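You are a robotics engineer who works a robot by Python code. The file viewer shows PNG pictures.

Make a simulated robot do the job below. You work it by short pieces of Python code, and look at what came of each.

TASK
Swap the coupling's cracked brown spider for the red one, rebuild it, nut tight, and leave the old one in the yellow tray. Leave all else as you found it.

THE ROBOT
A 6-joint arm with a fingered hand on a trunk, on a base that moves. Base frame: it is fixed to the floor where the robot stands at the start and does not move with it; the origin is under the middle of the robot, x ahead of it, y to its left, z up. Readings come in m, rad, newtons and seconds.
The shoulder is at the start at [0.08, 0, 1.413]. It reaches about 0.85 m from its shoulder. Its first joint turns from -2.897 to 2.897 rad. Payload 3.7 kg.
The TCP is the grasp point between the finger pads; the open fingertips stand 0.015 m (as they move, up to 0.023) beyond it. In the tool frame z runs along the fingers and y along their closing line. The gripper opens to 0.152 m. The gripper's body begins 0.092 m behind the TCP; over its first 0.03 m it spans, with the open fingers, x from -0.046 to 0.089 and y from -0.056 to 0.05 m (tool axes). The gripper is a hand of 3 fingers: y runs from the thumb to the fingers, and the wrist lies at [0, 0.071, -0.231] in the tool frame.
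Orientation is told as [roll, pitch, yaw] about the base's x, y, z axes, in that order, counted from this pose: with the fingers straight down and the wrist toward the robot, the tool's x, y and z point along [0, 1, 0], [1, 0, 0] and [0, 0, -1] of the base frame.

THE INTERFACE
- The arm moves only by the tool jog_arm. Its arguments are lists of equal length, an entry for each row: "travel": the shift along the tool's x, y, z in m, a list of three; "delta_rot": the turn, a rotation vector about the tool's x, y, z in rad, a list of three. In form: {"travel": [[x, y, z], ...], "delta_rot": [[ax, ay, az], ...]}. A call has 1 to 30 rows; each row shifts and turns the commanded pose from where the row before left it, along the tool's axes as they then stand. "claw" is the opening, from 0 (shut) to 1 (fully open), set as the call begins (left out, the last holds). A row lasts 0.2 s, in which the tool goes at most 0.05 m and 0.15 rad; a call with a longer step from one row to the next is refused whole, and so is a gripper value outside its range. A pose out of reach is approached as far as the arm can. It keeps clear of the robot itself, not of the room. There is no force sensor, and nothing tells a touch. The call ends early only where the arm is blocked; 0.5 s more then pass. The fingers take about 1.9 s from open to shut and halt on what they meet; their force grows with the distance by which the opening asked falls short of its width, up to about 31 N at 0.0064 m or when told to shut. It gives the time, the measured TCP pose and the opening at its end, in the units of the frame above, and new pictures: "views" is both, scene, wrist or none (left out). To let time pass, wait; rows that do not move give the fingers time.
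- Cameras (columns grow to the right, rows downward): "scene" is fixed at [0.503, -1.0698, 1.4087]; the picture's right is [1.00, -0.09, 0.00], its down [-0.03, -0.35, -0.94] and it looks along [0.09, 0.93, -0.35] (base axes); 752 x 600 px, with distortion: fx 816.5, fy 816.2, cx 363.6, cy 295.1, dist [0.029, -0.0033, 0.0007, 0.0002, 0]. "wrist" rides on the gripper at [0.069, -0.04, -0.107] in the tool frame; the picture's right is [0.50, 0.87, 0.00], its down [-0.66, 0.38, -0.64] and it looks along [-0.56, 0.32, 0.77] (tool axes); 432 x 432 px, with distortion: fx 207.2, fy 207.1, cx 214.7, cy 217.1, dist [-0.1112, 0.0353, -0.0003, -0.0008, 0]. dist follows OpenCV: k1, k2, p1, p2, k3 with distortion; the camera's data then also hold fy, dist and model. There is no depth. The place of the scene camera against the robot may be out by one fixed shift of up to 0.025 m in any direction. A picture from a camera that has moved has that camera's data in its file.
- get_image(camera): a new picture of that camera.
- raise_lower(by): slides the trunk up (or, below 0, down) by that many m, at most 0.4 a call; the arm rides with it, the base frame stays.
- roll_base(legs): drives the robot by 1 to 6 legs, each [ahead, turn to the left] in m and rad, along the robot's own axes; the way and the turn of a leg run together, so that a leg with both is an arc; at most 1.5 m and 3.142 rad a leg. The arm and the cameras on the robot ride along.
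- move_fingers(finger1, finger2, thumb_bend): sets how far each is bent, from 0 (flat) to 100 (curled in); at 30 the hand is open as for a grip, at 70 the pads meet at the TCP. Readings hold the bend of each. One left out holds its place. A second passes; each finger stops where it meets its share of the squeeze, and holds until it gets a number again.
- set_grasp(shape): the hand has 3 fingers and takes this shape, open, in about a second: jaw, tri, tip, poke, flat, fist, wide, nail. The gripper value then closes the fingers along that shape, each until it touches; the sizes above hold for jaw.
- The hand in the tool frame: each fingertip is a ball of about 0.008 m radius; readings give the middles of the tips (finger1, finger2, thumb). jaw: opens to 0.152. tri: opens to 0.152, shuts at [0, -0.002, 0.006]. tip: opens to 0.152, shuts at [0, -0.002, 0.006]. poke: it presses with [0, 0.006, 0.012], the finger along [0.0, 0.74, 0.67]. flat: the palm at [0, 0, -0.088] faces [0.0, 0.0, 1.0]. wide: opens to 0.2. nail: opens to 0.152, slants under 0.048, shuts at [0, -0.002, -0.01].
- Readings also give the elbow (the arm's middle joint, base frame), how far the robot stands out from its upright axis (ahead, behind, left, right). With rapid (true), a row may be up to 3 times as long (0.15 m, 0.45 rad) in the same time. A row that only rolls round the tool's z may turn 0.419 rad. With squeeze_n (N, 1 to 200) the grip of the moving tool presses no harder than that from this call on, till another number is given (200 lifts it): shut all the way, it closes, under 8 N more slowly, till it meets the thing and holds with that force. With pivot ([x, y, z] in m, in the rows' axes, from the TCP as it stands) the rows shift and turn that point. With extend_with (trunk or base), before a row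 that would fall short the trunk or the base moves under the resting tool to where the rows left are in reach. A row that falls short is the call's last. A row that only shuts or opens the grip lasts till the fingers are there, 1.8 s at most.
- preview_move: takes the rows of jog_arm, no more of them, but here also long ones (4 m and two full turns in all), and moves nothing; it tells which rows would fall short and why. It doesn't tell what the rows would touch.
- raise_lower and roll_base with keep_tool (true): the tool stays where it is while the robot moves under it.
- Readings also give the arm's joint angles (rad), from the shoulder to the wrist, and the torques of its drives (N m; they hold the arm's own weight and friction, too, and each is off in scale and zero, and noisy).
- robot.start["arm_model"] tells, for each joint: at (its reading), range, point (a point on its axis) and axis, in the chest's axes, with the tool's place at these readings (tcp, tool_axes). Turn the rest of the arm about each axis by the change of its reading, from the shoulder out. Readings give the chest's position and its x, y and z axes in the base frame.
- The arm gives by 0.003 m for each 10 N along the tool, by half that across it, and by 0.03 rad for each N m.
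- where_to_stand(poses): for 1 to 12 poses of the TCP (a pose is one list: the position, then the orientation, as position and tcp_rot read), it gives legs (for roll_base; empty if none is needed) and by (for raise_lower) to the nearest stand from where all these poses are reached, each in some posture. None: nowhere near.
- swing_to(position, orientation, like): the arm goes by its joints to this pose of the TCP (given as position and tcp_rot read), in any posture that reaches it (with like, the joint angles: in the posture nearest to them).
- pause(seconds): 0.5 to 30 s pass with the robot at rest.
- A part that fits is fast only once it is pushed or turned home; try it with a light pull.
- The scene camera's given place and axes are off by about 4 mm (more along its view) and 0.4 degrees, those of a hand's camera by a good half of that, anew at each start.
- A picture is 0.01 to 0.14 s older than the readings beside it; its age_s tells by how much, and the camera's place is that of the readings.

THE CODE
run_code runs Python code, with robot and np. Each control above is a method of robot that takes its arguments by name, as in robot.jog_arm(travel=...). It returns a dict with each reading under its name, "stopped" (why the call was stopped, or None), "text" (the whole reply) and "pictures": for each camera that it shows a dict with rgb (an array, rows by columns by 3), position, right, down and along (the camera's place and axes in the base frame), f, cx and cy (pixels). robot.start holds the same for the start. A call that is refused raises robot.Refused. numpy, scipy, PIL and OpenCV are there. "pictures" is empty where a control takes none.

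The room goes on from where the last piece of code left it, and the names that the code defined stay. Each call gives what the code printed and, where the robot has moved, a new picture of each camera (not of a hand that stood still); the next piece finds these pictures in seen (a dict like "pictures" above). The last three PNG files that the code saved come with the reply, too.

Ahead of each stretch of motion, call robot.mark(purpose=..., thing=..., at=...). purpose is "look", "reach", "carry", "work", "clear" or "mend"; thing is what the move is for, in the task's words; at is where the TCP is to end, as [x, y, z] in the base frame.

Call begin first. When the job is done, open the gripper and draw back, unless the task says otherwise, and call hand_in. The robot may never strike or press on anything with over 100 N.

Request:
begin()

```text
The code runs in /workdir/runs/start0.
time: 0.0
position: [0.4629, -0.2942, 0.9231]
tcp_rot: [-0.001, 0.0, 0.001]
gripper_width: 0.1519
shape: jaw
bend: [30.0, 30.0, 30.0]
fingertips: [[0.0723, 0.0427, 0.0058], [-0.0724, 0.0423, 0.0055], [-0.0001, -0.0839, 0.0062]]
joint angles: [0.574, 0.888, 0.0, 0.541, -0.396, -2.011, -0.637]
joint torques: [-0.05, 17.31, 0.88, 4.54, -0.38, -0.64, 0.1]
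elbow: [0.3199, -0.1558, 1.2235]
trunk travel left (down, up): [-0.774, 0.066]
robot x, y, heading: [-0.0008, 0.0018, 0.0]
stands out: [0.596, 0.268, 0.304, 0.379]
chest position: [0.0002, 0.0002, 1.4125]
chest axes: [[1.0, 0.0, 0.0], [0.0, 1.0, 0.0001], [0.0, -0.0001, 1.0]]
at 0 s; pictures: scene, wrist
```

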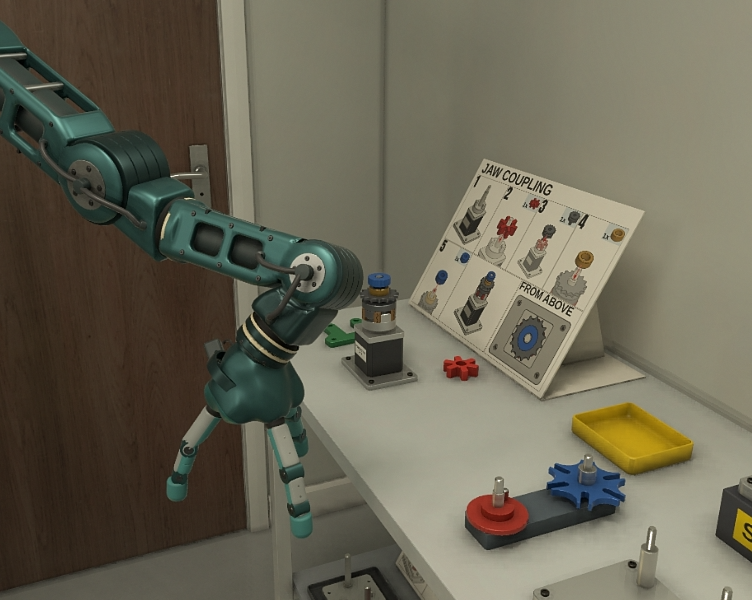

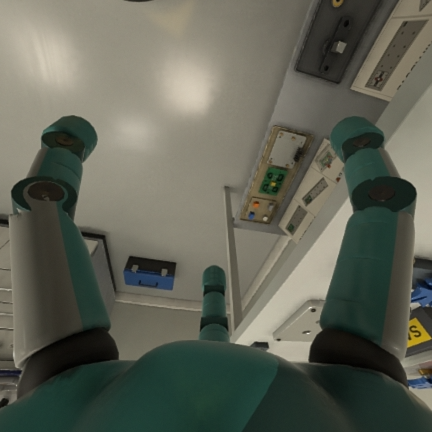

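```python
from PIL import Image
import cv2, json
s=robot.start
print({k:v for k,v in s.items() if k not in('pictures','text')})
p=s['pictures']['scene']
print({k:v for k,v in p.items() if k!='rgb'})
print({k:v for k,v in s['pictures']['wrist'].items() if k!='rgb'})
def crop(img,x0,y0,x1,y1,sc,name):
    im=Image.fromarray(img).crop((x0,y0,x1,y1)).resize((int((x1-x0)*sc),int((y1-y0)*sc)),Image.BICUBIC); im.save(name)
crop(p['rgb'],400,145,660,410,4,'a.png')
crop(p['rgb'],310,255,500,405,6,'b.png')
```

```text
{'stopped': None, 'time': 0.0, 'position': [0.4629, -0.2942, 0.9231], 'tcp_rot': [-0.001, 0.0, 0.001], 'gripper_width': 0.1519, 'shape': 'jaw', 'bend': [30.0, 30.0, 30.0], 'fingertips': [[0.0723, 0.0427, 0.0058], [-0.0724, 0.0423, 0.0055], [-0.0001, -0.0839, 0.0062]], 'joint angles': [0.574, 0.888, 0.0, 0.541, -0.396, -2.011, -0.637], 'joint torques': [-0.05, 17.31, 0.88, 4.54, -0.38, -0.64, 0.1], 'elbow': [0.3199, -0.1558, 1.2235], 'trunk travel left (down, up)': [-0.774, 0.066], 'robot x, y, heading': [-0.0008, 0.0018, 0.0], 'stands out': [0.596, 0.268, 0.304, 0.379], 'chest position': [0.0002, 0.0002, 1.4125], 'chest axes': [[1.0, 0.0, 0.0], [0.0, 1.0, 0.0001], [0.0, -0.0001, 1.0]], 'arm_model': {'at': [0.57439, 0.88785, 0.0, 0.54035, -0.39619, -2.0101, -0.63635], 'range': [[-2.86234, 2.86234], [-1.15192, 2.16421], [0.0, 0.0], [0.03491, 2.56563], [-2.86234, 2.86234], [-2.00713, 0.95993], [-3.00197, 3.00197]], 'point': [[0.0799, 0.0002, 0.0983], [0.08, 0.0001, 0.0001], [0.1466, -0.043, -0.0646], [0.3208, -0.1557, -0.1881], [0.3862, -0.1981, -0.2347], [0.5341, -0.2938, -0.26], [0.4891, -0.2938, -0.3136]], 'axis': [[0.0, -0.0001, -1.0], [-0.5433, -0.8395, 0.0001], [0.0, 0.0, 0.0], [-0.5433, -0.8395, 0.0001], [0.831, -0.5378, -0.1421], [-0.4552, -0.8043, 0.382], [-0.6428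, 0.0, -0.766]], 'slides': [False, False, False, False, False, False, False], 'tcp': [0.4634, -0.2938, -0.4906], 'tool_axes': [[0.0, 1.0, 0.0], [1.0, 0.0, 0.0], [0.0, 0.0, -1.0]]}}
{'position': array([ 0.503 , -1.0698,  1.4087]), 'right': array([ 0.9956, -0.0935,  0.    ]), 'down': array([-0.0329, -0.3502, -0.9361]), 'along': array([ 0.0875,  0.932 , -0.3517]), 'f': 816.5, 'cx': 363.6, 'cy': 295.1, 'fy': 816.2, 'dist': array([ 0.029 , -0.0033,  0.0007,  0.0002,  0.    ]), 'model': 'radial', 'age_s': 0.099}
{'position': array([ 0.4227, -0.2235,  1.0288]), 'right': array([8.661e-01, 4.998e-01, 4.000e-04]), 'down': array([ 0.3823, -0.6629,  0.6437]), 'along': array([ 0.322 , -0.5574, -0.7652]), 'f': 207.2, 'cx': 214.7, 'cy': 217.1, 'fy': 207.1, 'dist': array([-0.1112,  0.0353, -0.0003, -0.0008,  0.    ]), 'model': 'radial', 'age_s': 0.021}
at 0 s; pictures: a.png, b.png
```

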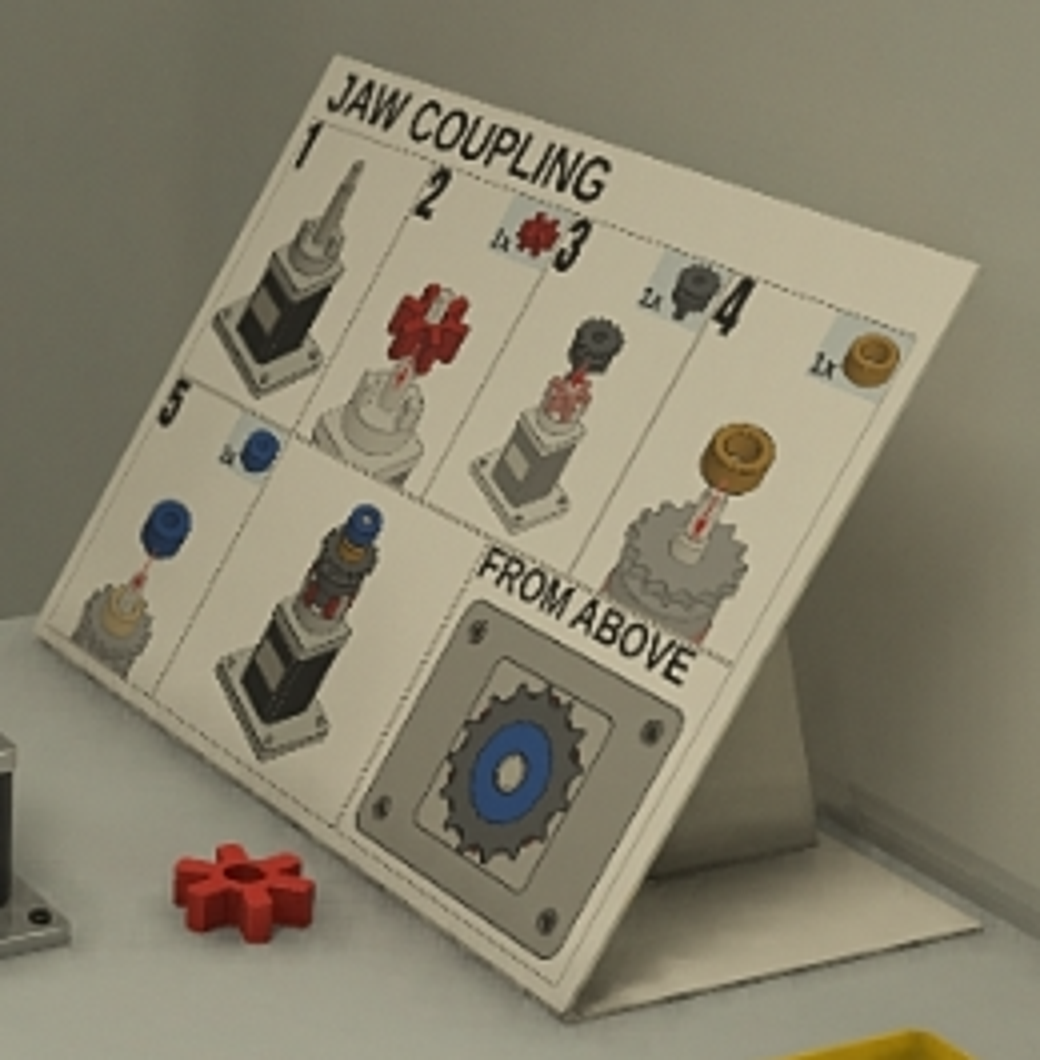

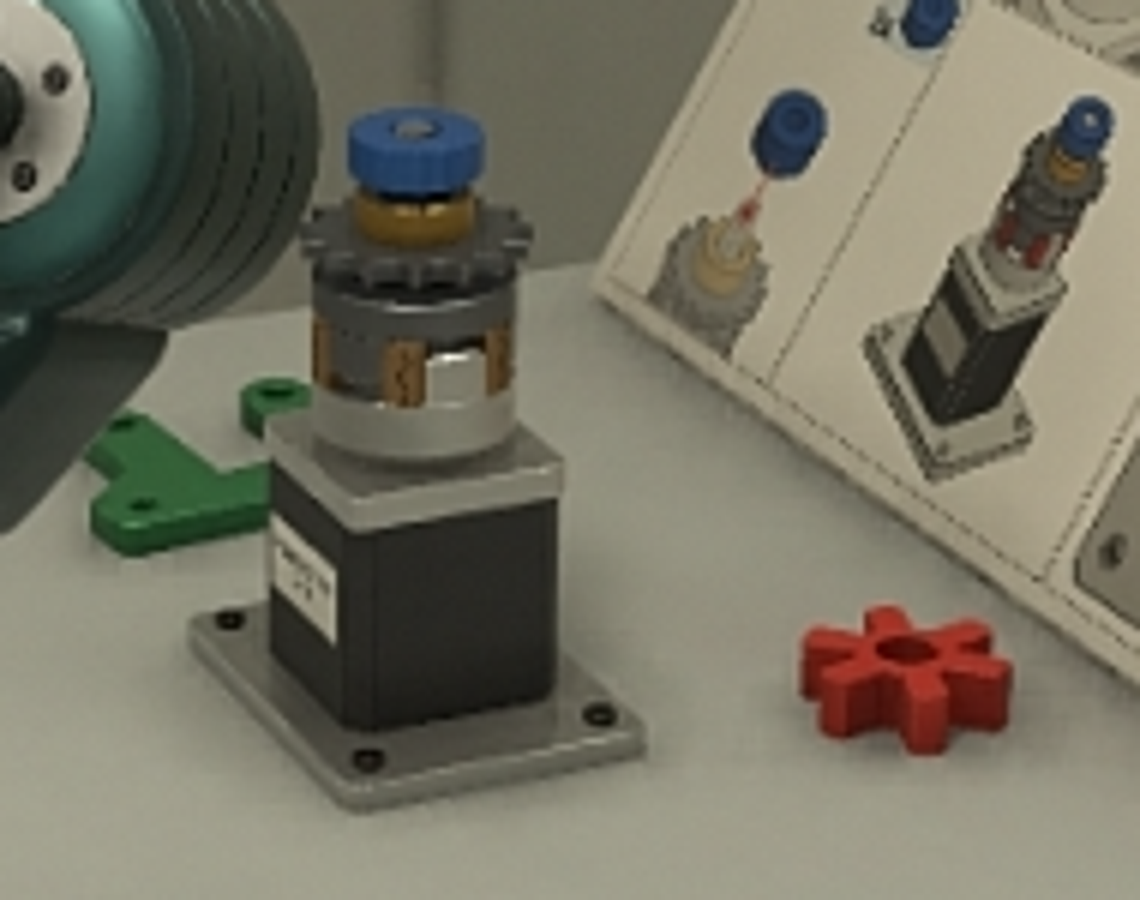

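```python
W0=s['pictures']['wrist']; S0=p
crop(W0['rgb'],220,250,432,400,5,'a.png')
crop(S0['rgb'],440,390,752,600,4,'b.png')
def K(c): return np.array([[c['f'],0,c['cx']],[0,c.get('fy',c['f']),c['cy']],[0,0,1.]])
def Rm(c):
    R=np.array([c['right'],c['down'],c['along']],float); u,_,vt=np.linalg.svd(R); return u@vt
def ray(c,u,v):
    q=cv2.undistortPointsIter(np.array([[[u,v]]],float),K(c),np.array(c['dist'],float),None,None,(3,100,1e-10))[0,0]
    d=Rm(c).T@np.array([q[0],q[1],1]); return np.array(c['position'],float),d/np.linalg.norm(d)
def proj(c,P):
    P=np.atleast_2d(np.array(P,float)); X=(P-np.array(c['position']))@Rm(c).T
    uv,_=cv2.projectPoints(X,np.zeros(3),np.zeros(3),K(c),np.array(c['dist'],float)); return uv.reshape(-1,2)
def onz(c,u,v,z):
    o,d=ray(c,u,v); return o+d*(z-o[2])/d[2]
def tri(*obs):
    A=np.zeros((3,3));b=np.zeros(3);rs=[ray(*o) for o in obs]
    for o,d in rs:
        M=np.eye(3)-np.outer(d,d);A+=M;b+=M@o
    P=np.linalg.solve(A,b)
    return P,[float(np.linalg.norm(np.cross(P-o,d))) for o,d in rs]
np.set_printoptions(precision=4,suppress=True)
```

```text
at 0 s; pictures: a.png, b.png
```

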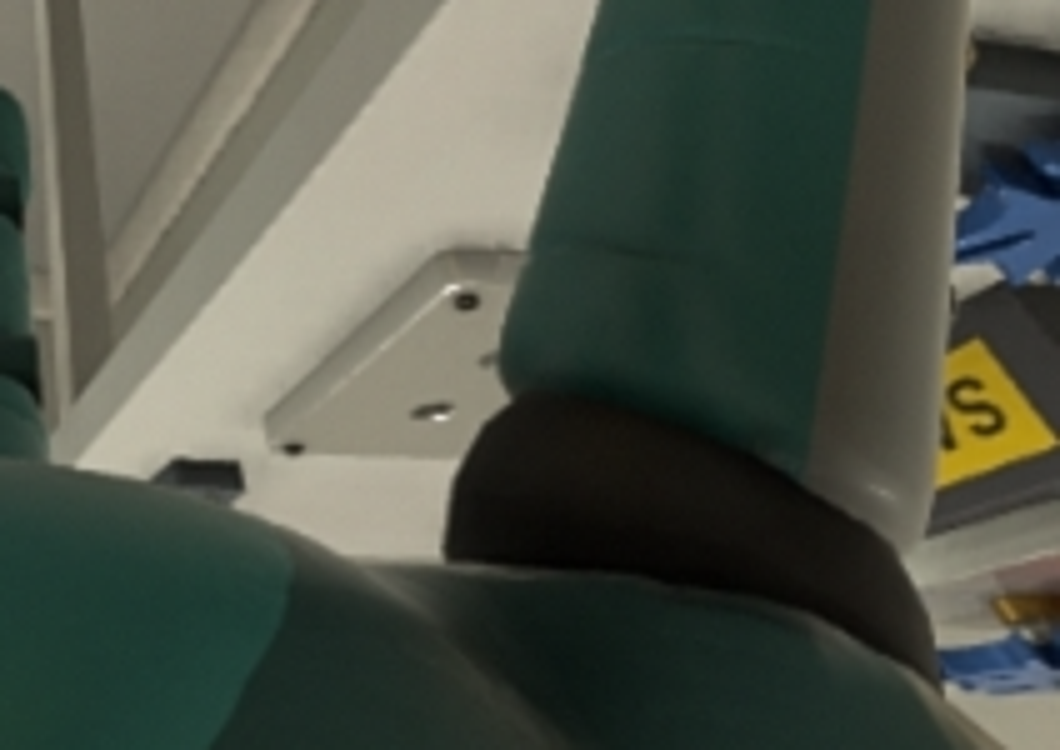

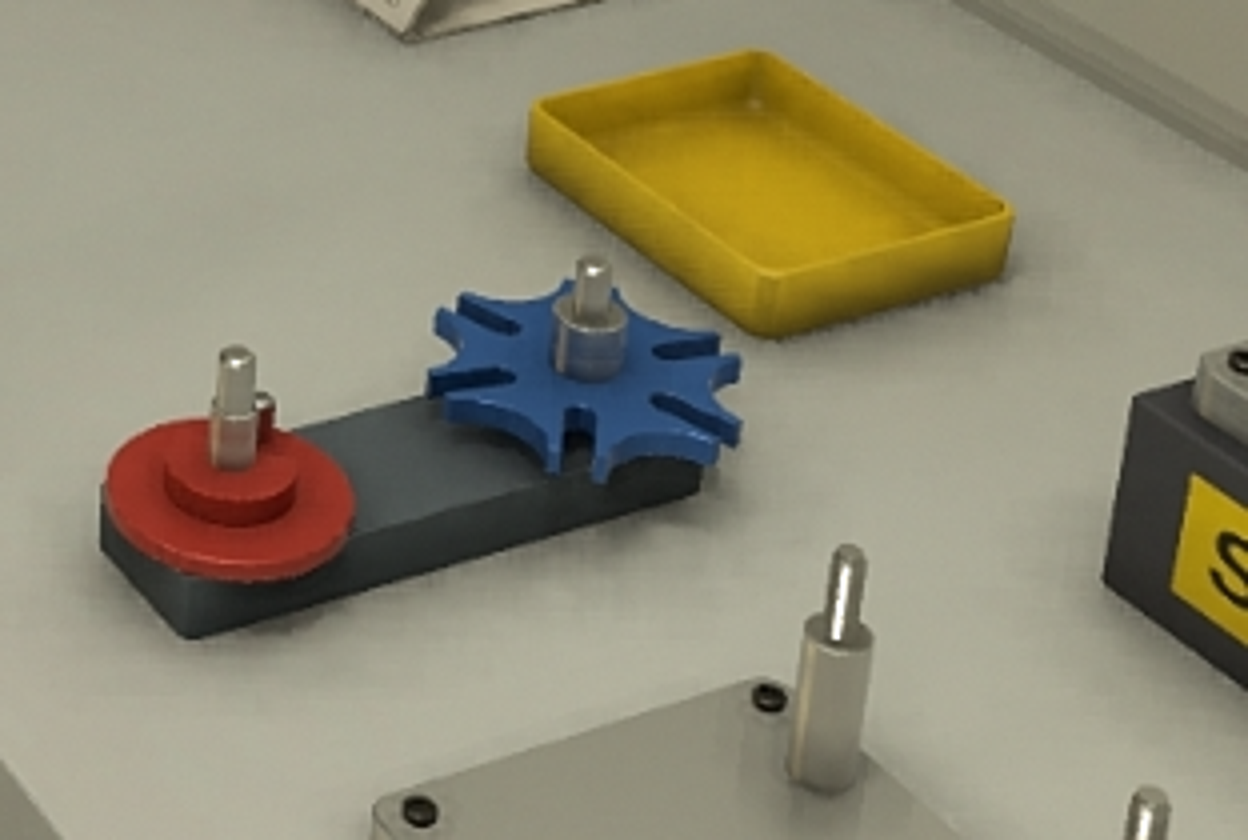

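```python
print(tri((W0,220+466/5-.5,250+300/5-.5),(S0,440+420/4-.5,390+811/4-.5)))
print(tri((W0,220+980/5-.5,250+338/5-.5),(S0,440+1172/4-.5,390+590/4-.5)))
print(tri((W0,220+1059/5-.5,250+438/5-.5),(S0,440+1192/4-.5,390+474/4-.5)))
for z in (0.8,0.85,0.9,0.92):
    print(z,[onz(S0,*uv,z) for uv in [(379,374),(461,372),(632,445),(440,582),(300,402),(541,400),(410,304)]])
```

```text
(array([ 0.7422, -0.4415,  0.8627]), [0.006627746907091333, 0.0066277469070916036])
(array([ 0.9691, -0.37  ,  0.8613]), [0.00812338862367667, 0.008123388623676876])
(array([ 0.9688, -0.3693,  0.8973]), [0.007856328391326831, 0.007856328391326639])
0.8 [array([0.6449, 0.1642, 0.8   ]), array([0.7841, 0.159 , 0.8   ]), array([ 0.9772, -0.0948,  0.8   ]), array([ 0.6542, -0.3522,  0.8   ]), array([0.5103, 0.0771, 0.8   ]), array([0.889 , 0.0487, 0.8   ]), array([0.7447, 0.4823, 0.8   ])]
0.85 [array([0.6333, 0.0628, 0.85  ]), array([0.761 , 0.0581, 0.85  ]), array([ 0.9383, -0.1749,  0.85  ]), array([ 0.6418, -0.4112,  0.85  ]), array([ 0.5097, -0.0172,  0.85  ]), array([ 0.8573, -0.0432,  0.85  ]), array([0.7249, 0.3548, 0.85  ])]
0.9 [array([ 0.6216, -0.0385,  0.9   ]), array([ 0.7379, -0.0429,  0.9   ]), array([ 0.8993, -0.255 ,  0.9   ]), array([ 0.6294, -0.4701,  0.9   ]), array([ 0.5091, -0.1114,  0.9   ]), array([ 0.8256, -0.1351,  0.9   ]), array([0.705 , 0.2273, 0.9   ])]
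0.92 [array([ 0.617 , -0.0791,  0.92  ]), array([ 0.7286, -0.0832,  0.92  ]), array([ 0.8838, -0.287 ,  0.92  ]), array([ 0.6244, -0.4937,  0.92  ]), array([ 0.5089, -0.149 ,  0.92  ]), array([ 0.8129, -0.1718,  0.92  ]), array([0.6971, 0.1763, 0.92  ])]
at 0 s; pictures: none, as the robot has not moved
```

```python
from scipy.spatial.transform import Rotation as Rot
from scipy.optimize import least_squares
R0=np.array([[0,1,0],[1,0,0],[0,0,-1.]]).T
def Rtool(rpy): return Rot.from_euler('xyz',rpy).as_matrix()@R0
def tips_w(r):
    return np.array(r['position'])+np.array(r['fingertips'])@Rtool(r['tcp_rot']).T
def overlay(c,pts,box,sc,name,col=(255,0,255),r=2):
    x0,y0,x1,y1=box
    im=np.array(Image.fromarray(c['rgb']).crop(box).resize((int((x1-x0)*sc),int((y1-y0)*sc)),Image.BICUBIC))
    if len(pts):
      for u,v in proj(c,pts):
        cv2.circle(im,(int(round((u+.5-x0)*sc)),int(round((v+.5-y0)*sc))),r,col,-1)
    if name: Image.fromarray(im).save(name)
    return im
print(proj(S0,tips_w(s)), proj(W0,tips_w(s)))
overlay(S0,tips_w(s),(150,330,340,550),5,'a.png',r=4)
overlay(W0,tips_w(s),(0,0,432,432),2.5,'b.png',r=4)
AM=s['arm_model']
ax=np.array(AM['axis']);pt=np.array(AM['point']);q0=np.array(AM['at']);rng=np.array(AM['range'])
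def fk(q,allp=False):
    R=np.eye(3);t=np.zeros(3);P=[]
    for i in range(7):
        P.append(R@pt[i]+t)
        if i==2: continue
        Ri=Rot.from_rotvec(ax[i]/np.linalg.norm(ax[i])*(q[i]-q0[i])).as_matrix()
        t=t+R@(pt[i]-Ri@pt[i]);R=R@Ri
    p=R@np.array(AM['tcp'])+t;Rt=R@np.array(AM['tool_axes']).T
    return (p,Rt,np.array(P)) if allp else (p,Rt)
idx=[0,1,3,4,5,6]
def ik(p,R,qs,chest=np.array([0,0,1.4125])):
    def f(x):
        q=np.zeros(7);q[idx]=x;pp,RR=fk(q)
        return np.r_[pp+chest-p,0.3*Rot.from_matrix(RR@R.T).as_rotvec()]
    r=least_squares(f,np.array(qs)[idx],method='lm');q=np.zeros(7);q[idx]=r.x
    return q,np.linalg.norm(r.fun)
for cz in (1.4125,1.3,1.2):
  print('chest',cz)
  for sg in (1,-1):
    q=q0.copy()
    for t in np.linspace(0,1,10):
        q,e=ik(np.array([0.463,-0.294,0.923])*(1-t)+t*np.array([0.633,0.063,1.0]),R0,q,np.array([0,0,1.4125*(1-t)+t*cz]))
    for y in np.arange(0,370,10):
        q,e=ik(np.array([0.633,0.063,1.0]),Rtool([0,0,sg*np.radians(y)]),q,np.array([0,0,cz]))
        if y%30==0: print(sg*y,q.round(2),round(e,4),'' if np.all((q>=rng[:,0])&(q<=rng[:,1])) else 'LIM')
```

```text
[[298.4745 433.434 ]
 [300.8883 505.8424]
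 [182.2577 473.6475]] [[342.7312 144.2262]
 [214.6522 275.9337]
 [ 84.8161 143.2093]]
chest 1.4125
0 [-0.1   1.19  0.    0.24  0.07 -2.04  0.11] 0.0355 LIM
30 [-0.16  1.18  0.    0.24 -0.26 -2.   -0.4 ] 0.0319 
60 [-0.21  1.17  0.    0.24 -0.52 -1.84 -0.87] 0.0165 
90 [-0.24  1.    0.    0.6  -0.69 -1.75 -1.41] 0.0 
120 [-0.24  0.8   0.    1.01 -0.66 -1.58 -1.95] 0.0 
150 [-0.2   0.69  0.    1.24 -0.45 -1.39 -2.46] 0.0 
180 [-0.13  0.64  0.    1.33 -0.09 -1.28 -3.02] 0.0 LIM
210 [-0.06  0.66  0.    1.3   0.3  -1.33 -3.59] 0.0 LIM
240 [-0.    0.75  0.    1.13  0.59 -1.49 -4.12] 0.0 LIM
270 [ 0.01  0.9   0.    0.82  0.7  -1.69 -4.63] 0.0 LIM
300 [-0.    1.17  0.    0.24  0.6  -1.75 -5.23] 0.0068 LIM
330 [-0.04  1.18  0.    0.24  0.38 -1.95 -5.67] 0.0266 LIM
360 [-0.1   1.19  0.    0.24  0.07 -2.04 -6.17] 0.0355 LIM
0 [-0.1   1.19  0.    0.24  0.07 -2.04  0.11] 0.0355 LIM
-30 [-0.04  1.18  0.    0.24  0.38 -1.95  0.61] 0.0266 
-60 [-0.    1.17  0.    0.24  0.6  -1.75  1.05] 0.0068 
-90 [ 0.01  1.4   0.   -0.34  0.76 -1.19  1.21] 0.0 LIM
-120 [-0.    1.51  0.   -0.66  0.99 -0.73  1.38] 0.0 LIM
-150 [-0.06  1.57  0.   -0.83  1.25 -0.31  1.53] 0.0 LIM
-180 [-0.13  1.58  0.   -0.86  1.83  0.09  1.41] 0.0 LIM
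-210 [-0.2   1.55  0.   -0.77  2.01  0.49  1.68] 0.0 LIM
-240 [-0.24  1.48  0.   -0.54  2.26  0.92  1.84] 0.0 LIM
-270 [-0.24  1.32  0.   -0.13  2.46  1.42  1.99] 0.0 LIM
-300 [-0.21  1.17  0.    0.24  2.62  1.84  2.27] 0.0164 LIM
-330 [-0.16  1.18  0.    0.24  2.88  2.    2.74] 0.0319 LIM
-360 [-0.1   1.19  0.    0.24  3.21  2.04  3.25] 0.0355 LIM
chest 1.3
0 [-0.1   1.36  0.    0.24  0.08 -2.25  0.13] 0.0184 LIM
30 [-0.16  1.36  0.    0.24 -0.29 -2.21 -0.46] 0.0147 LIM
60 [-0.21  1.28  0.    0.39 -0.59 -2.1  -1.03] 0.0 LIM
90 [-0.24  1.05  0.    0.91 -0.77 -2.02 -1.66] 0.0 LIM
120 [-0.24  0.92  0.    1.22 -0.69 -1.83 -2.15] 0.0 
150 [-0.2   0.83  0.    1.42 -0.44 -1.67 -2.6 ] 0.0 
180 [-0.13  0.79  0.    1.5  -0.08 -1.6  -3.04] 0.0 LIM
210 [-0.06  0.8   0.    1.47  0.29 -1.63 -3.49] 0.0 LIM
240 [-0.    0.87  0.    1.32  0.6  -1.75 -3.94] 0.0 LIM
270 [ 0.01  0.99  0.    1.06  0.76 -1.94 -4.4 ] 0.0 LIM
300 [-0.    1.16  0.    0.68  0.71 -2.11 -4.94] 0.0 LIM
330 [-0.04  1.36  0.    0.24  0.43 -2.14 -5.58] 0.0091 LIM
360 [-0.1   1.36  0.    0.24  0.08 -2.25 -6.15] 0.0184 LIM
0 [-0.1   1.36  0.    0.24  0.08 -2.25  0.13] 0.0184 LIM
-30 [-0.04  1.36  0.    0.24  0.43 -2.14  0.7 ] 0.0091 LIM
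-60 [-0.    1.16  0.    0.68  0.71 -2.11  1.34] 0.0 LIM
-90 [ 0.01  0.99  0.    1.06  0.76 -1.94  1.88] 0.0 
-120 [-0.    0.87  0.    1.32  0.6  -1.75  2.34] 0.0 
-150 [-0.06  0.8   0.    1.47  0.29 -1.63  2.79] 0.0 
-180 [-0.13  0.79  0.    1.5  -0.08 -1.6   3.24] 0.0 LIM
-210 [-0.2   0.83  0.    1.42 -0.44 -1.67  3.69] 0.0 LIM
-240 [-0.24  0.92  0.    1.22 -0.69 -1.83  4.14] 0.0 LIM
-270 [-0.24  1.05  0.    0.91 -0.77 -2.02  4.62] 0.0 LIM
-300 [-0.21  1.28  0.    0.39 -0.59 -2.1   5.25] 0.0 LIM
-330 [-0.16  1.36  0.    0.24 -0.29 -2.21  5.82] 0.0147 LIM
-360 [-0.1   1.36  0.    0.24  0.08 -2.25  6.41] 0.0184 LIM
chest 1.2
0 [-0.1   1.52  0.    0.24  0.1  -2.42  0.15] 0.0163 LIM
30 [-0.16  1.52  0.    0.24 -0.34 -2.37 -0.53] 0.0124 LIM
60 [-0.21  1.63  0.   -0.03 -0.57 -2.04 -0.99] 0.0 LIM
90 [-0.24  1.83  0.   -0.48 -0.68 -1.55 -1.25] 0.0 LIM
120 [-0.24  1.96  0.   -0.77 -0.77 -1.1  -1.53] 0.0 LIM
150 [-0.2   2.04  0.   -0.97 -0.76 -0.66 -1.9 ] 0.0 LIM
180 [-0.13  2.08  0.   -1.06 -0.25 -0.34 -2.8 ] 0.0 LIM
210 [-0.06  2.06  0.   -1.02  0.66 -0.49 -4.11] 0.0 LIM
240 [-0.    2.    0.   -0.87  0.79 -0.9  -4.62] 0.0 LIM
270 [ 0.01  1.89  0.   -0.62  0.72 -1.35 -4.92] 0.0 LIM
300 [-0.    1.73  0.   -0.26  0.61 -1.82 -5.18] 0.0 LIM
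330 [-0.04  1.52  0.    0.24  0.48 -2.3  -5.49] 0.0067 LIM
360 [-0.1   1.52  0.    0.24  0.1  -2.42 -6.13] 0.0163 LIM
0 [-0.1   1.52  0.    0.24  0.1  -2.42  0.15] 0.0163 LIM
-30 [-0.04  1.52  0.    0.24  0.48 -2.3   0.79] 0.0067 LIM
-60 [-0.    1.73  0.   -0.26  0.61 -1.82  1.1 ] 0.0 LIM
-90 [ 0.01  1.89  0.   -0.62  0.72 -1.35  1.37] 0.0 LIM
-120 [-0.    2.    0.   -0.87  0.79 -0.9   1.67] 0.0 LIM
-150 [-0.06  2.06  0.   -1.02  0.66 -0.49  2.17] 0.0 LIM
-180 [-0.13  2.08  0.   -1.06 -0.25 -0.34  3.48] 0.0 LIM
-210 [-0.2   2.04  0.   -0.97 -0.76 -0.66  4.38] 0.0 LIM
-240 [-0.24  1.96  0.   -0.77 -0.77 -1.1   4.76] 0.0 LIM
-270 [-0.24  1.83  0.   -0.48 -0.68 -1.55  5.03] 0.0 LIM
-300 [-0.21  1.63  0.   -0.03 -0.57 -2.04  5.29] 0.0 LIM
-330 [-0.16  1.52  0.    0.24 -0.34 -2.37  5.75] 0.0124 LIM
-360 [-0.1   1.52  0.    0.24  0.1  -2.42  6.43] 0.0163 LIM
at 0 s; pictures: a.png, b.png
```

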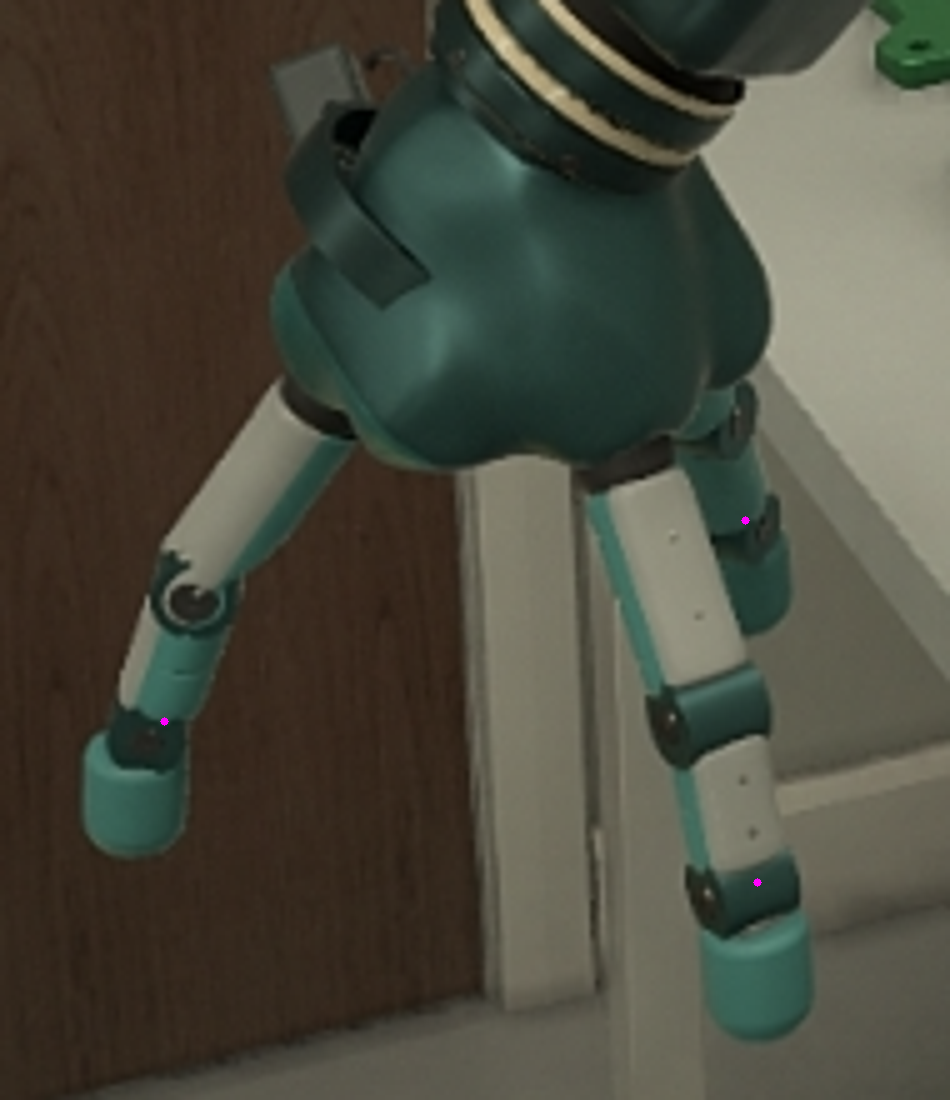

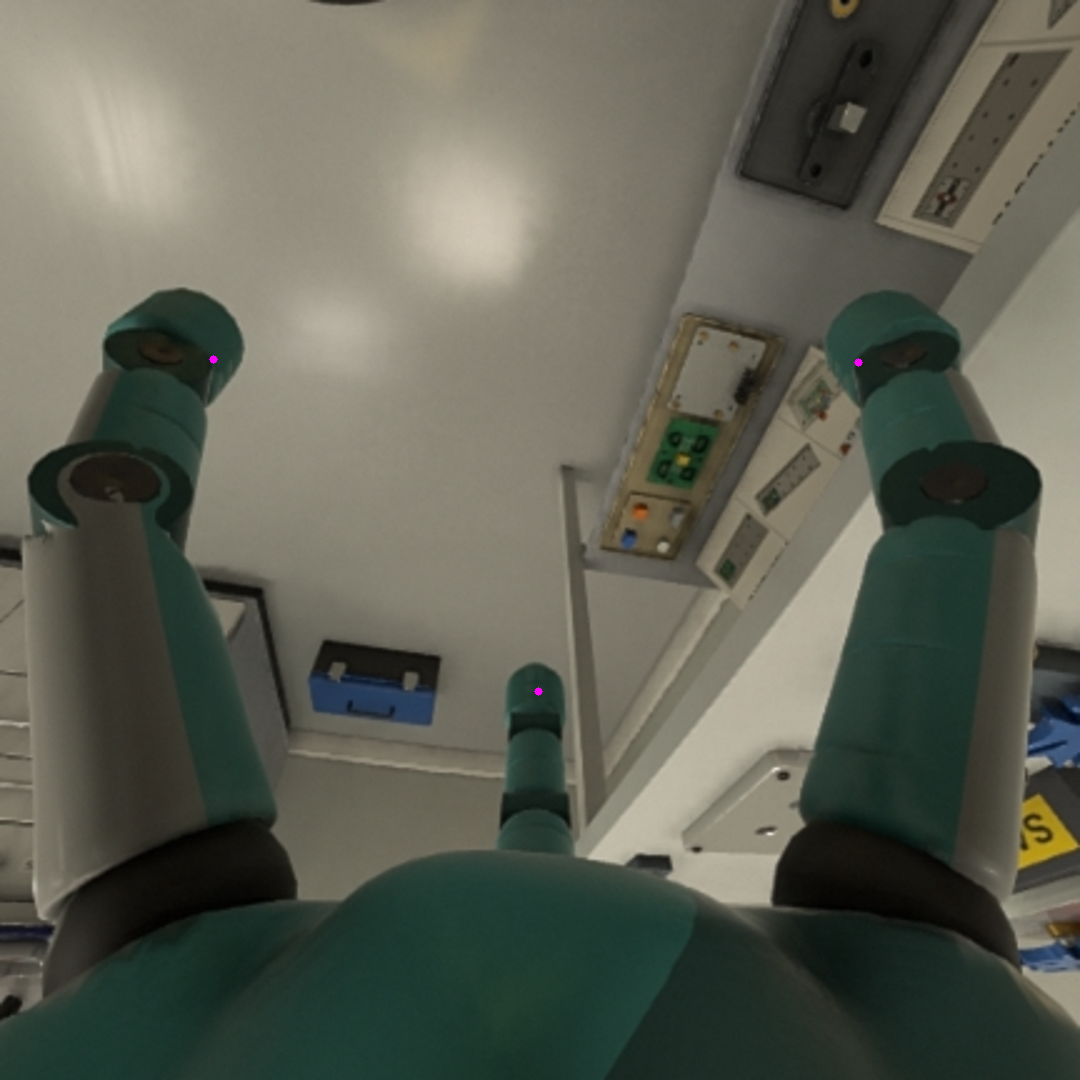

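```python
def shifted(c,d,rv=np.zeros(3)):
    c=dict(c);c['position']=np.array(c['position'])+d
    R=Rot.from_rotvec(rv).as_matrix()
    for k in('right','down','along'): c[k]=R@np.array(c[k])
    return c
Rt=Rtool(s['tcp_rot']);pc=np.array(s['position'])+np.array([[0.0753,0.0435,0.004],[-0.0753,0.0435,0.004],[0,-0.087,0.004]])@Rt.T
ob=np.array([(297.9,446.5),(300.9,525.5),(176.5,488.9)])
cor=[((312.7,309.5),(544.5,592.25)),((415.5,317.1),(732.5,537)),((431.3,337.1),(737.5,508))]
def f(x):
    c=shifted(S0,x[:3]); r=list((proj(c,pc)-ob).ravel()/1.5)
    for a,b in cor: r.append(tri((W0,*a),(c,*b))[1][0]/0.002)
    return np.r_[r,x/0.012]
r=least_squares(f,np.zeros(3));print(r.x,r.fun);dS=r.x;S=shifted(S0,dS)
for a,b in cor: print(tri((W0,*a),(S,*b)))
for z in (0.855,0.865): print(z,[onz(S,*uv,z) for uv in [(379,374),(461,372),(632,445),(440,582),(300,402),(541,400),(410,304)]])
def yawrange(rad,dz,margin=0.03):
    ok=[]
    q=np.array([0,0.7,0,1.2,0.0,-1.3,-3.1])
    for y in range(180,-1,-5):
        q,e=ik(np.array([0.08+rad,0,1.4125-dz]),Rtool([0,0,np.radians(y)]),q)
        if e<1e-4 and q[3]>0.4 and q[5]>rng[5,0]+margin and abs(q[6])<3.0-margin: ok.append(y)
    return (min(ok),max(ok)) if ok else None
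for dz in (0.41,0.478,0.55,0.61):
    print(dz,[(rad,yawrange(rad,dz)) for rad in (0.38,0.42,0.44,0.46,0.48,0.5,0.55,0.6)])
```

```text
[0.0019 0.014  0.0122] [ 0.0432 -0.3146 -0.035  -0.3417  0.1499  0.1713  0.4362  0.1244  0.2993
  0.1566  1.1637  1.0138]
(array([ 0.7385, -0.4332,  0.872 ]), [0.000872482749829291, 0.0008724827498291207])
(array([ 0.9648, -0.3645,  0.8704]), [0.0002487935056270616, 0.00024879350562707843])
(array([ 0.9648, -0.3639,  0.906 ]), [0.000598507220178606, 0.0005985072201784881])
0.855 [array([0.6368, 0.0913, 0.855 ]), array([0.7662, 0.0865, 0.855 ]), array([ 0.9458, -0.1494,  0.855 ]), array([ 0.6454, -0.3888,  0.855 ]), array([0.5117, 0.0103, 0.855 ]), array([ 0.8637, -0.016 ,  0.855 ]), array([0.7296, 0.3871, 0.855 ])]
0.865 [array([0.6345, 0.0711, 0.865 ]), array([0.7615, 0.0663, 0.865 ]), array([ 0.938 , -0.1655,  0.865 ]), array([ 0.643 , -0.4006,  0.865 ]), array([ 0.5116, -0.0085,  0.865 ]), array([ 0.8574, -0.0344,  0.865 ]), array([0.7256, 0.3616, 0.865 ])]
0.41 [(0.38, (110, 165)), (0.42, (105, 165)), (0.44, (100, 165)), (0.46, (95, 165)), (0.48, (90, 165)), (0.5, (85, 170)), (0.55, (75, 170)), (0.6, (115, 170))]
0.478 [(0.38, (95, 170)), (0.42, (85, 170)), (0.44, (85, 170)), (0.46, (80, 170)), (0.48, (70, 170)), (0.5, (50, 170)), (0.55, (95, 170)), (0.6, (140, 170))]
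0.55 [(0.38, (70, 170)), (0.42, (60, 170)), (0.44, (40, 170)), (0.46, (45, 170)), (0.48, (65, 170)), (0.5, (85, 170)), (0.55, (125, 170)), (0.6, None)]
0.61 [(0.38, (15, 170)), (0.42, (50, 170)), (0.44, (70, 170)), (0.46, (90, 170)), (0.48, (105, 170)), (0.5, (120, 170)), (0.55, None), (0.6, None)]
at 0 s; pictures: none, as the robot has not moved
```

```python
ZT=0.863
print('leg foot',onz(W0,228,188,0))
for z in (0.15,0.2,0.3): print(z,[onz(W0,*uv,z) for uv in [(311,1),(270,125),(234,228)]])
print('edge',[onz(W0,*uv,ZT) for uv in [(431,97),(310,252),(236,341)]],[onz(S,*uv,ZT) for uv in [(440,582),(300,402),(370,492)]])
print('nut top',onz(S,379,276.5,1.0),onz(S,379,276.5,1.01),onz(S,379,276.5,1.02))
P=[[0.635,0.07,1.01,0,0,np.radians(y)] for y in (115,160,215)]
print(robot.where_to_stand(poses=P)['text'])
print(robot.where_to_stand(poses=[[0.635,0.07,1.01,0,0,np.radians(200)],[0.76,0.066,0.88,0,0,np.radians(190)],[0.938,-0.166,0.89,0,0,np.radians(180)]])['text'])
print(robot.where_to_stand(poses=[[0.938,-0.166,0.89,0,0,np.radians(140)]])['text'])
print(robot.where_to_stand(poses=[[1.05,-0.13,0.89,0,0,np.radians(180)]])['text'])
```

```text
leg foot [ 0.812  -0.7426  0.    ]
0.15 [array([0.6144, 0.0434, 0.15  ]), array([ 0.7421, -0.32  ,  0.15  ]), array([ 0.931 , -0.8793,  0.15  ])]
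0.2 [array([0.6035, 0.0282, 0.2   ]), array([ 0.7239, -0.3145,  0.2   ]), array([ 0.9021, -0.842 ,  0.2   ])]
0.3 [array([ 0.5817, -0.0022,  0.3   ]), array([ 0.6876, -0.3035,  0.3   ]), array([ 0.8442, -0.7674,  0.3   ])]
edge [array([ 0.5741, -0.1618,  0.863 ]), array([ 0.6251, -0.3341,  0.863 ]), array([ 0.72  , -0.6408,  0.863 ])] [array([ 0.6435, -0.3982,  0.863 ]), array([ 0.5116, -0.0048,  0.863 ]), array([ 0.5893, -0.237 ,  0.863 ])]
nut top [0.6412 0.1393 1.    ] [0.638  0.1109 1.01  ] [0.6348 0.0825 1.02  ]
legs: [[0.0, 0.785], [0.1061, 0.0], [0.0, -0.785]]
by: 0.0
legs: [[0.0, -0.464], [0.5031, 0.0], [0.0, 0.464]]
by: 0.0
legs: [[0.0, -0.197], [0.3824, 0.0], [0.0, 0.197]]
by: -0.1
legs: [[0.0, -0.141], [0.5303, 0.0], [0.0, 0.141]]
by: 0.0
at 0 s; pictures: scene, wrist
```

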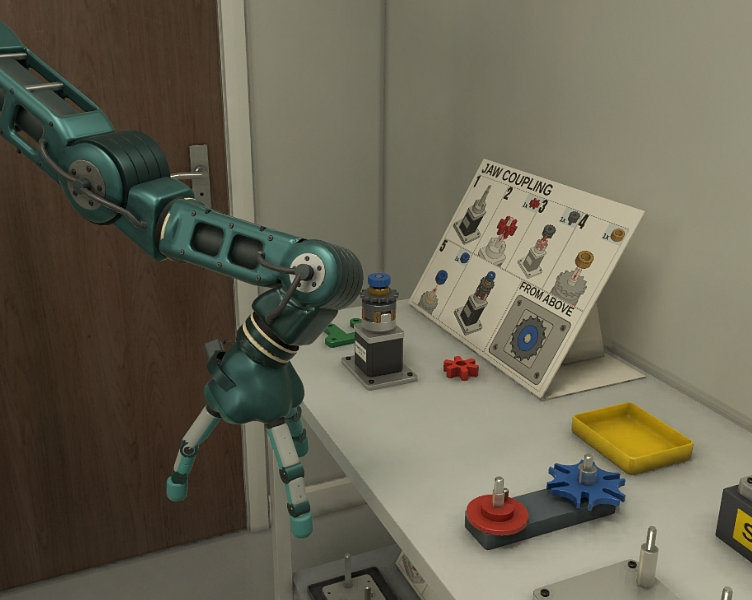

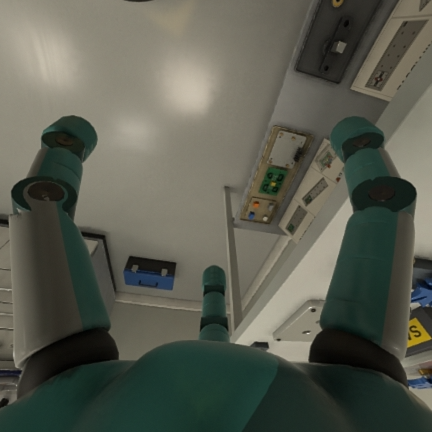

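```python
print([onz(W0,138,1,z) for z in (0,0.1,0.2,0.3)])
last=s
def pose(r=None):
    r=r or last; return np.array(r['position']),Rtool(r['tcp_rot'])
def yawR(y): return Rtool([0,0,np.radians(y)])
def rows_from(p0,R0_,P,Rs):
    T=[];D=[];p,R=p0,R0_
    for pn,Rn in zip(P,Rs):
        T.append((R.T@(pn-p)).tolist());D.append(Rot.from_matrix(R.T@Rn).as_rotvec().tolist());p,R=pn,Rn
    return T,D
def endp(legs):
    x=y=h=0
    for a,t in legs:
        if abs(t)<1e-9: x+=a*np.cos(h);y+=a*np.sin(h)
        else: x+=a/t*(np.sin(h+t)-np.sin(h));y+=-a/t*(np.cos(h+t)-np.cos(h))
        h+=t
    return np.array([x,y,h])
r=least_squares(lambda x:endp([[0.05,x[0]],[x[1],0],[0.22,np.radians(10)-x[0]]])[:2]-[0.322,-0.392],[-1,0.3])
legs=[[0.05,r.x[0]],[r.x[1],0],[0.22,np.radians(10)-r.x[0]]];print(legs,endp(legs))
sh=endp(legs)[:2]+0.08*np.array([np.cos(np.radians(10)),np.sin(np.radians(10))])
for nm,pp in dict(motor=[0.634,0.071],red=[0.761,0.066],tray=[0.938,-0.166]).items():
    d=np.array(pp)-sh;print(nm,np.linalg.norm(d),np.degrees(np.arctan2(d[1],d[0])))
# lift path (before trunk raise): z 1.04
p0,_=pose();n=14
P=[];Rs=[];q=q0.copy()
for i in range(1,n+1):
    t=i/n
    az=np.radians(-37.5+(25+37.5)*t);rad=0.483+(0.44-0.483)*t
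    pp=np.array([0.08+rad*np.cos(az),rad*np.sin(az),0.923+(1.04-0.923)*t**1.5]);P.append(pp);Rs.append(yawR(140*t))
    q,e=ik(pp,Rs[-1],q);print(pp,q.round(2),round(e,4))
T,D=rows_from(p0,R0,P,Rs)
print(robot.preview_move(travel=T,delta_rot=D)['text'])
```

```text
[array([ 0.1046, -0.2254,  0.    ]), array([ 0.1355, -0.2252,  0.1   ]), array([ 0.1664, -0.2251,  0.2   ]), array([ 0.1974, -0.2249,  0.3   ])]
[[0.05, np.float64(-1.1933865359475042)], [np.float64(0.28659470221210276), 0], [0.22, np.float64(1.3679194611469372)]] [ 0.322  -0.392   0.1745]
motor 0.506050924120679 62.557798892420905
red 0.5718279135743526 50.95454868339811
tray 0.5775727040418188 21.54553796701455
[ 0.4823 -0.2616  0.9252] [ 0.49  0.83  0.    0.68 -0.46 -2.05 -0.76] 0.0
[ 0.4988 -0.2281  0.9293] [ 0.4   0.78  0.    0.8  -0.52 -2.06 -0.88] 0.0
[ 0.5125 -0.1935  0.9346] [ 0.31  0.74  0.    0.9  -0.57 -2.07 -1.  ] 0.0
[ 0.5233 -0.1582  0.9409] [ 0.22  0.7   0.    1.   -0.62 -2.07 -1.12] 0.0
[ 0.5313 -0.1224  0.948 ] [ 0.14  0.66  0.    1.09 -0.67 -2.07 -1.24] 0.0
[ 0.5365 -0.0864  0.9558] [ 0.05  0.63  0.    1.18 -0.7  -2.06 -1.36] 0.0
[ 0.5388 -0.0502  0.9644] [-0.03  0.6   0.    1.26 -0.73 -2.04 -1.48] 0.0
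[ 0.5382 -0.0143  0.9735] [-0.12  0.58  0.    1.35 -0.76 -2.03 -1.59] 0.0
[0.5349 0.0213 0.9833] [-0.2   0.56  0.    1.43 -0.77 -2.01 -1.7 ] 0.0
[0.5288 0.0562 0.9936] [-0.28  0.54  0.    1.5  -0.77 -1.99 -1.81] 0.0
[0.52   0.0904 1.0045] [-0.36  0.52  0.    1.57 -0.77 -1.97 -1.92] 0.0
[0.5087 0.1235 1.0158] [-0.44  0.51  0.    1.65 -0.76 -1.96 -2.03] 0.0
[0.4949 0.1554 1.0277] [-0.52  0.5   0.    1.71 -0.75 -1.94 -2.13] 0.0
[0.4788 0.186  1.04  ] [-0.59  0.49  0.    1.78 -0.72 -1.94 -2.24] 0.0
would fall short: row 1, 2, 3, 4, 5, 6, 7, 8, 9, 10, 11, 12, 13, 14 (row 1: joint 5 at its end (1 is at the shoulder); short by 0.019 m and 0.087 rad; another posture of the arm reaches the last pose; with extend_with the robot looks for a place from which the rows are in reach)
fingertips at the last pose, as now bent (base frame): [[0.4, 0.157, 1.034], [0.494, 0.269, 1.034], [0.543, 0.132, 1.034]]
at 0 s; pictures: scene, wrist
```

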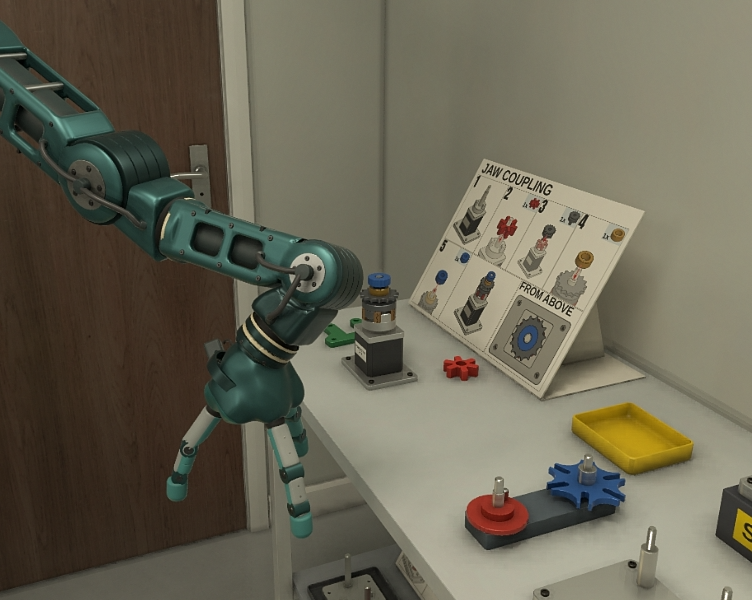

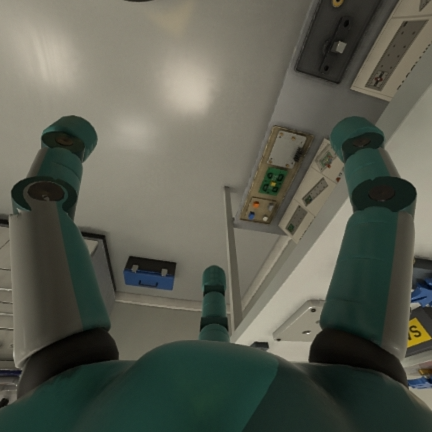

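```python
CH=np.array([0,0,1.4725])
az=np.radians(25);pe=np.array([0.08+0.42*np.cos(az),0.42*np.sin(az),1.12])
qe,e=ik(pe,yawR(150),[-0.59,0.49,0,1.78,-0.72,-1.94,-2.24],CH);print(qe,e)
tl=np.array(s['fingertips'])
for t in np.linspace(0,1,11):
    pp,RR=fk(q0+(qe-q0)*t);pp=pp+CH;tw=pp+tl@RR.T
    print(round(t,1),pp,'low',tw[:,2].min().round(3),'d nut',np.linalg.norm(tw-[0.634,0.071,1.02],axis=1).min().round(3))
```

```text
[-0.5873  0.454   0.      1.9463 -0.6696 -1.9523 -2.4313] 3.3344633794183374e-16
0.0 [ 0.4634 -0.2938  0.9819] low 0.976 d nut 0.322
0.1 [ 0.508  -0.2461  0.9905] low 0.979 d nut 0.259
0.2 [ 0.5416 -0.1921  1.0014] low 0.985 d nut 0.202
0.3 [ 0.5635 -0.1346  1.0139] low 0.994 d nut 0.155
0.4 [ 0.5738 -0.0763  1.0277] low 1.006 d nut 0.128
0.5 [ 0.5731 -0.0198  1.0421] low 1.019 d nut 0.073
0.6 [0.5628 0.0327 1.0571] low 1.035 d nut 0.042
0.7 [0.5446 0.0796 1.0724] low 1.053 d nut 0.096
0.8 [0.5202 0.1197 1.088 ] low 1.072 d nut 0.09
0.9 [0.4917 0.1524 1.1038] low 1.092 d nut 0.112
1.0 [0.4606 0.1775 1.12  ] low 1.114 d nut 0.152
at 0 s; pictures: none, as the robot has not moved
```

```python
def jpath(qa,qb,ch,shape,n):
    P=[];Rs=[]
    for t in np.linspace(0,1,n+1)[1:]:
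        pp,RR=fk(qa+(qb-qa)*shape(t));P.append(pp+ch);Rs.append(RR)
    return P,Rs
def shp(t):
    a=1-(1-t)**1.6
    return np.array([t**1.6,a,0,a,t,0,t])
def shp2(t):
    v=shp(t);v[5]=t-3.0*np.sin(np.pi*t)*(-1);return v
P,Rs=jpath(q0,qe,CH,shp2,24)
print(min(np.linalg.norm(pp+tl@RR.T-[0.634,0.071,1.02],axis=1).min() for pp,RR in zip(P,Rs)))
T,D=rows_from(np.array(AM['tcp'])+CH,R0,P,Rs)
print(np.linalg.norm(T,axis=1).max(),np.linalg.norm(D,axis=1).max())
pv=robot.preview_move(travel=T,delta_rot=D);print(pv['text'])
```

```text
0.10649155052096915
0.03015569699863579 0.12983687220396595
every row is in reach
fingertips at the last pose, as now bent (base frame): [[0.388, 0.135, 1.054], [0.461, 0.262, 1.054], [0.534, 0.135, 1.054]]
at 0 s; pictures: scene, wrist
```

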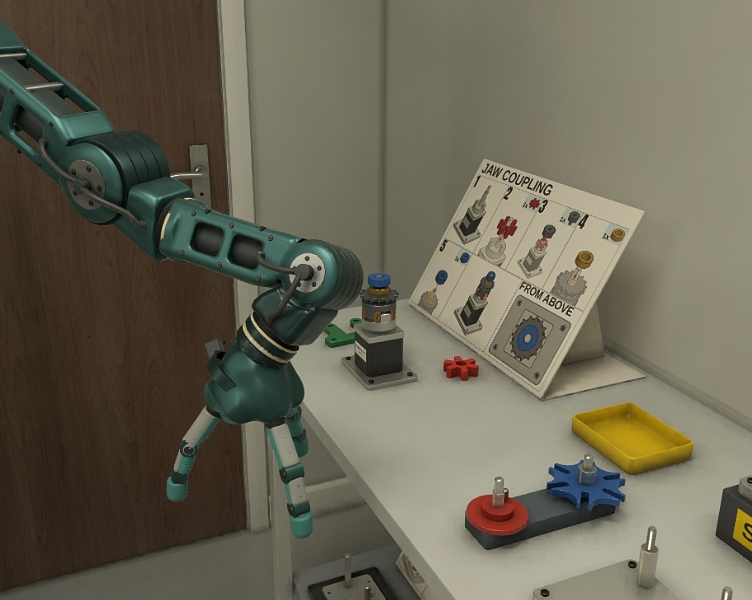

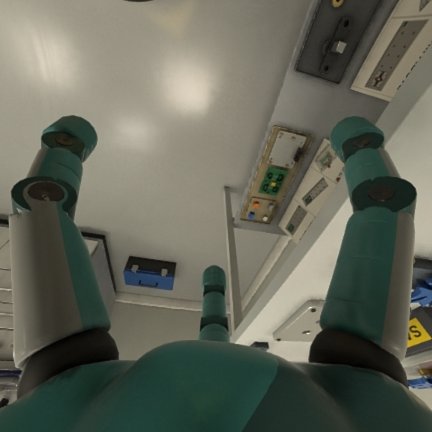

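```python
def show(r):
    print({k:r[k] for k in ('stopped','time','position','gripper_width','bend','fingertips','joint angles','joint torques','chest position','robot x, y, heading')},'rpy',np.degrees(r['tcp_rot']).round(2))
robot.mark(purpose='reach',thing='blue nut',at=[0.634,0.071,1.02])
r=robot.raise_lower(by=0.06);show(r)
last=robot.jog_arm(travel=T,delta_rot=D,claw=0.4,views='both');show(last);print(last['text'])
V=[last]
```

```text
{'stopped': None, 'time': 1.3, 'position': [0.4642, -0.2937, 0.9819], 'gripper_width': 0.1519, 'bend': [30.0, 30.0, 30.0], 'fingertips': [[0.0723, 0.0427, 0.0058], [-0.0724, 0.0423, 0.0055], [-0.0001, -0.0839, 0.0062]], 'joint angles': [0.574, 0.888, 0.0, 0.538, -0.394, -2.009, -0.635], 'joint torques': [0.17, 17.4, 0.94, 4.5, -0.44, -0.69, 0.07], 'chest position': [0.0012, -0.0002, 1.4736], 'robot x, y, heading': [-0.0008, 0.0018, 0.0]} rpy [-0.06  0.    0.06]
{'stopped': None, 'time': 6.7, 'position': [0.4612, 0.1783, 1.1208], 'gripper_width': 0.0609, 'bend': [54.0, 54.0, 54.0], 'fingertips': [[0.0333, 0.0187, 0.0061], [-0.0332, 0.0189, 0.0059], [0.0001, -0.0384, 0.0058]], 'joint angles': [-0.588, 0.454, 0.0, 1.948, -0.67, -1.953, -2.431], 'joint torques': [0.47, 13.36, 0.83, 4.17, -0.3, 0.27, 0.15], 'chest position': [0.0013, -0.0004, 1.4736], 'robot x, y, heading': [-0.0008, 0.0018, 0.0]} rpy [ -0.17  -0.06 150.06]
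time: 6.7
position: [0.4612, 0.1783, 1.1208]
tcp_rot: [-0.003, -0.001, 2.619]
gripper_width: 0.0609
shape: jaw
bend: [54.0, 54.0, 54.0]
fingertips: [[0.0333, 0.0187, 0.0061], [-0.0332, 0.0189, 0.0059], [0.0001, -0.0384, 0.0058]]
joint angles: [-0.588, 0.454, 0.0, 1.948, -0.67, -1.953, -2.431]
joint torques: [0.47, 13.36, 0.83, 4.17, -0.3, 0.27, 0.15]
elbow: [0.2332, 0.1012, 1.1825]
joints allow a turn about the tool's z of: [0.0, -0.698]
trunk travel left (down, up): [-0.834, 0.006]
robot x, y, heading: [-0.0008, 0.0018, 0.0]
stands out: [0.533, 0.268, 0.304, 0.304]
chest position: [0.0013, -0.0004, 1.4736]
chest axes: [[1.0, 0.0, -0.0002], [0.0, 1.0, 0.0003], [0.0002, -0.0003, 1.0]]
at 7 s; pictures: scene, wrist
```

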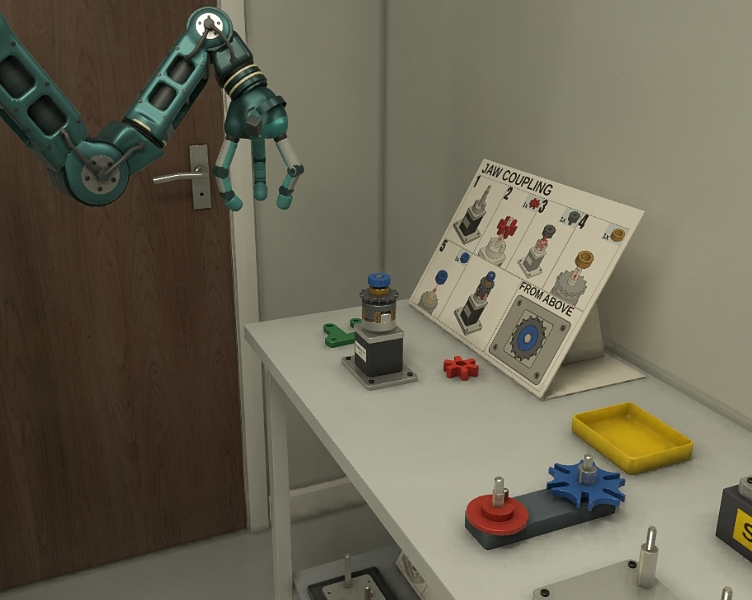

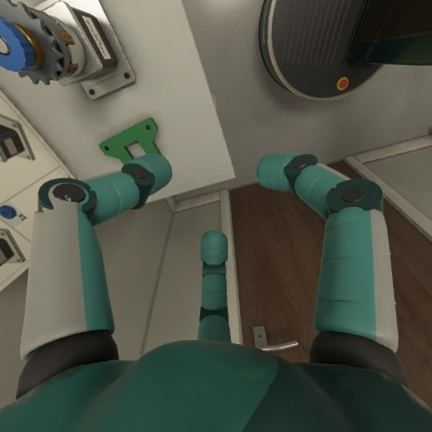

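```python
W1=last['pictures']['wrist'];S1=last['pictures']['scene']
crop(W1['rgb'],0,0,250,200,5,'a.png')
crop(S1['rgb'],235,260,430,400,6,'b.png')
overlay(shifted(S1,dS),tips_w(last),(195,70,325,220),7,'c.png',r=4);
```

```text
at 7 s; pictures: a.png, b.png, c.png
```

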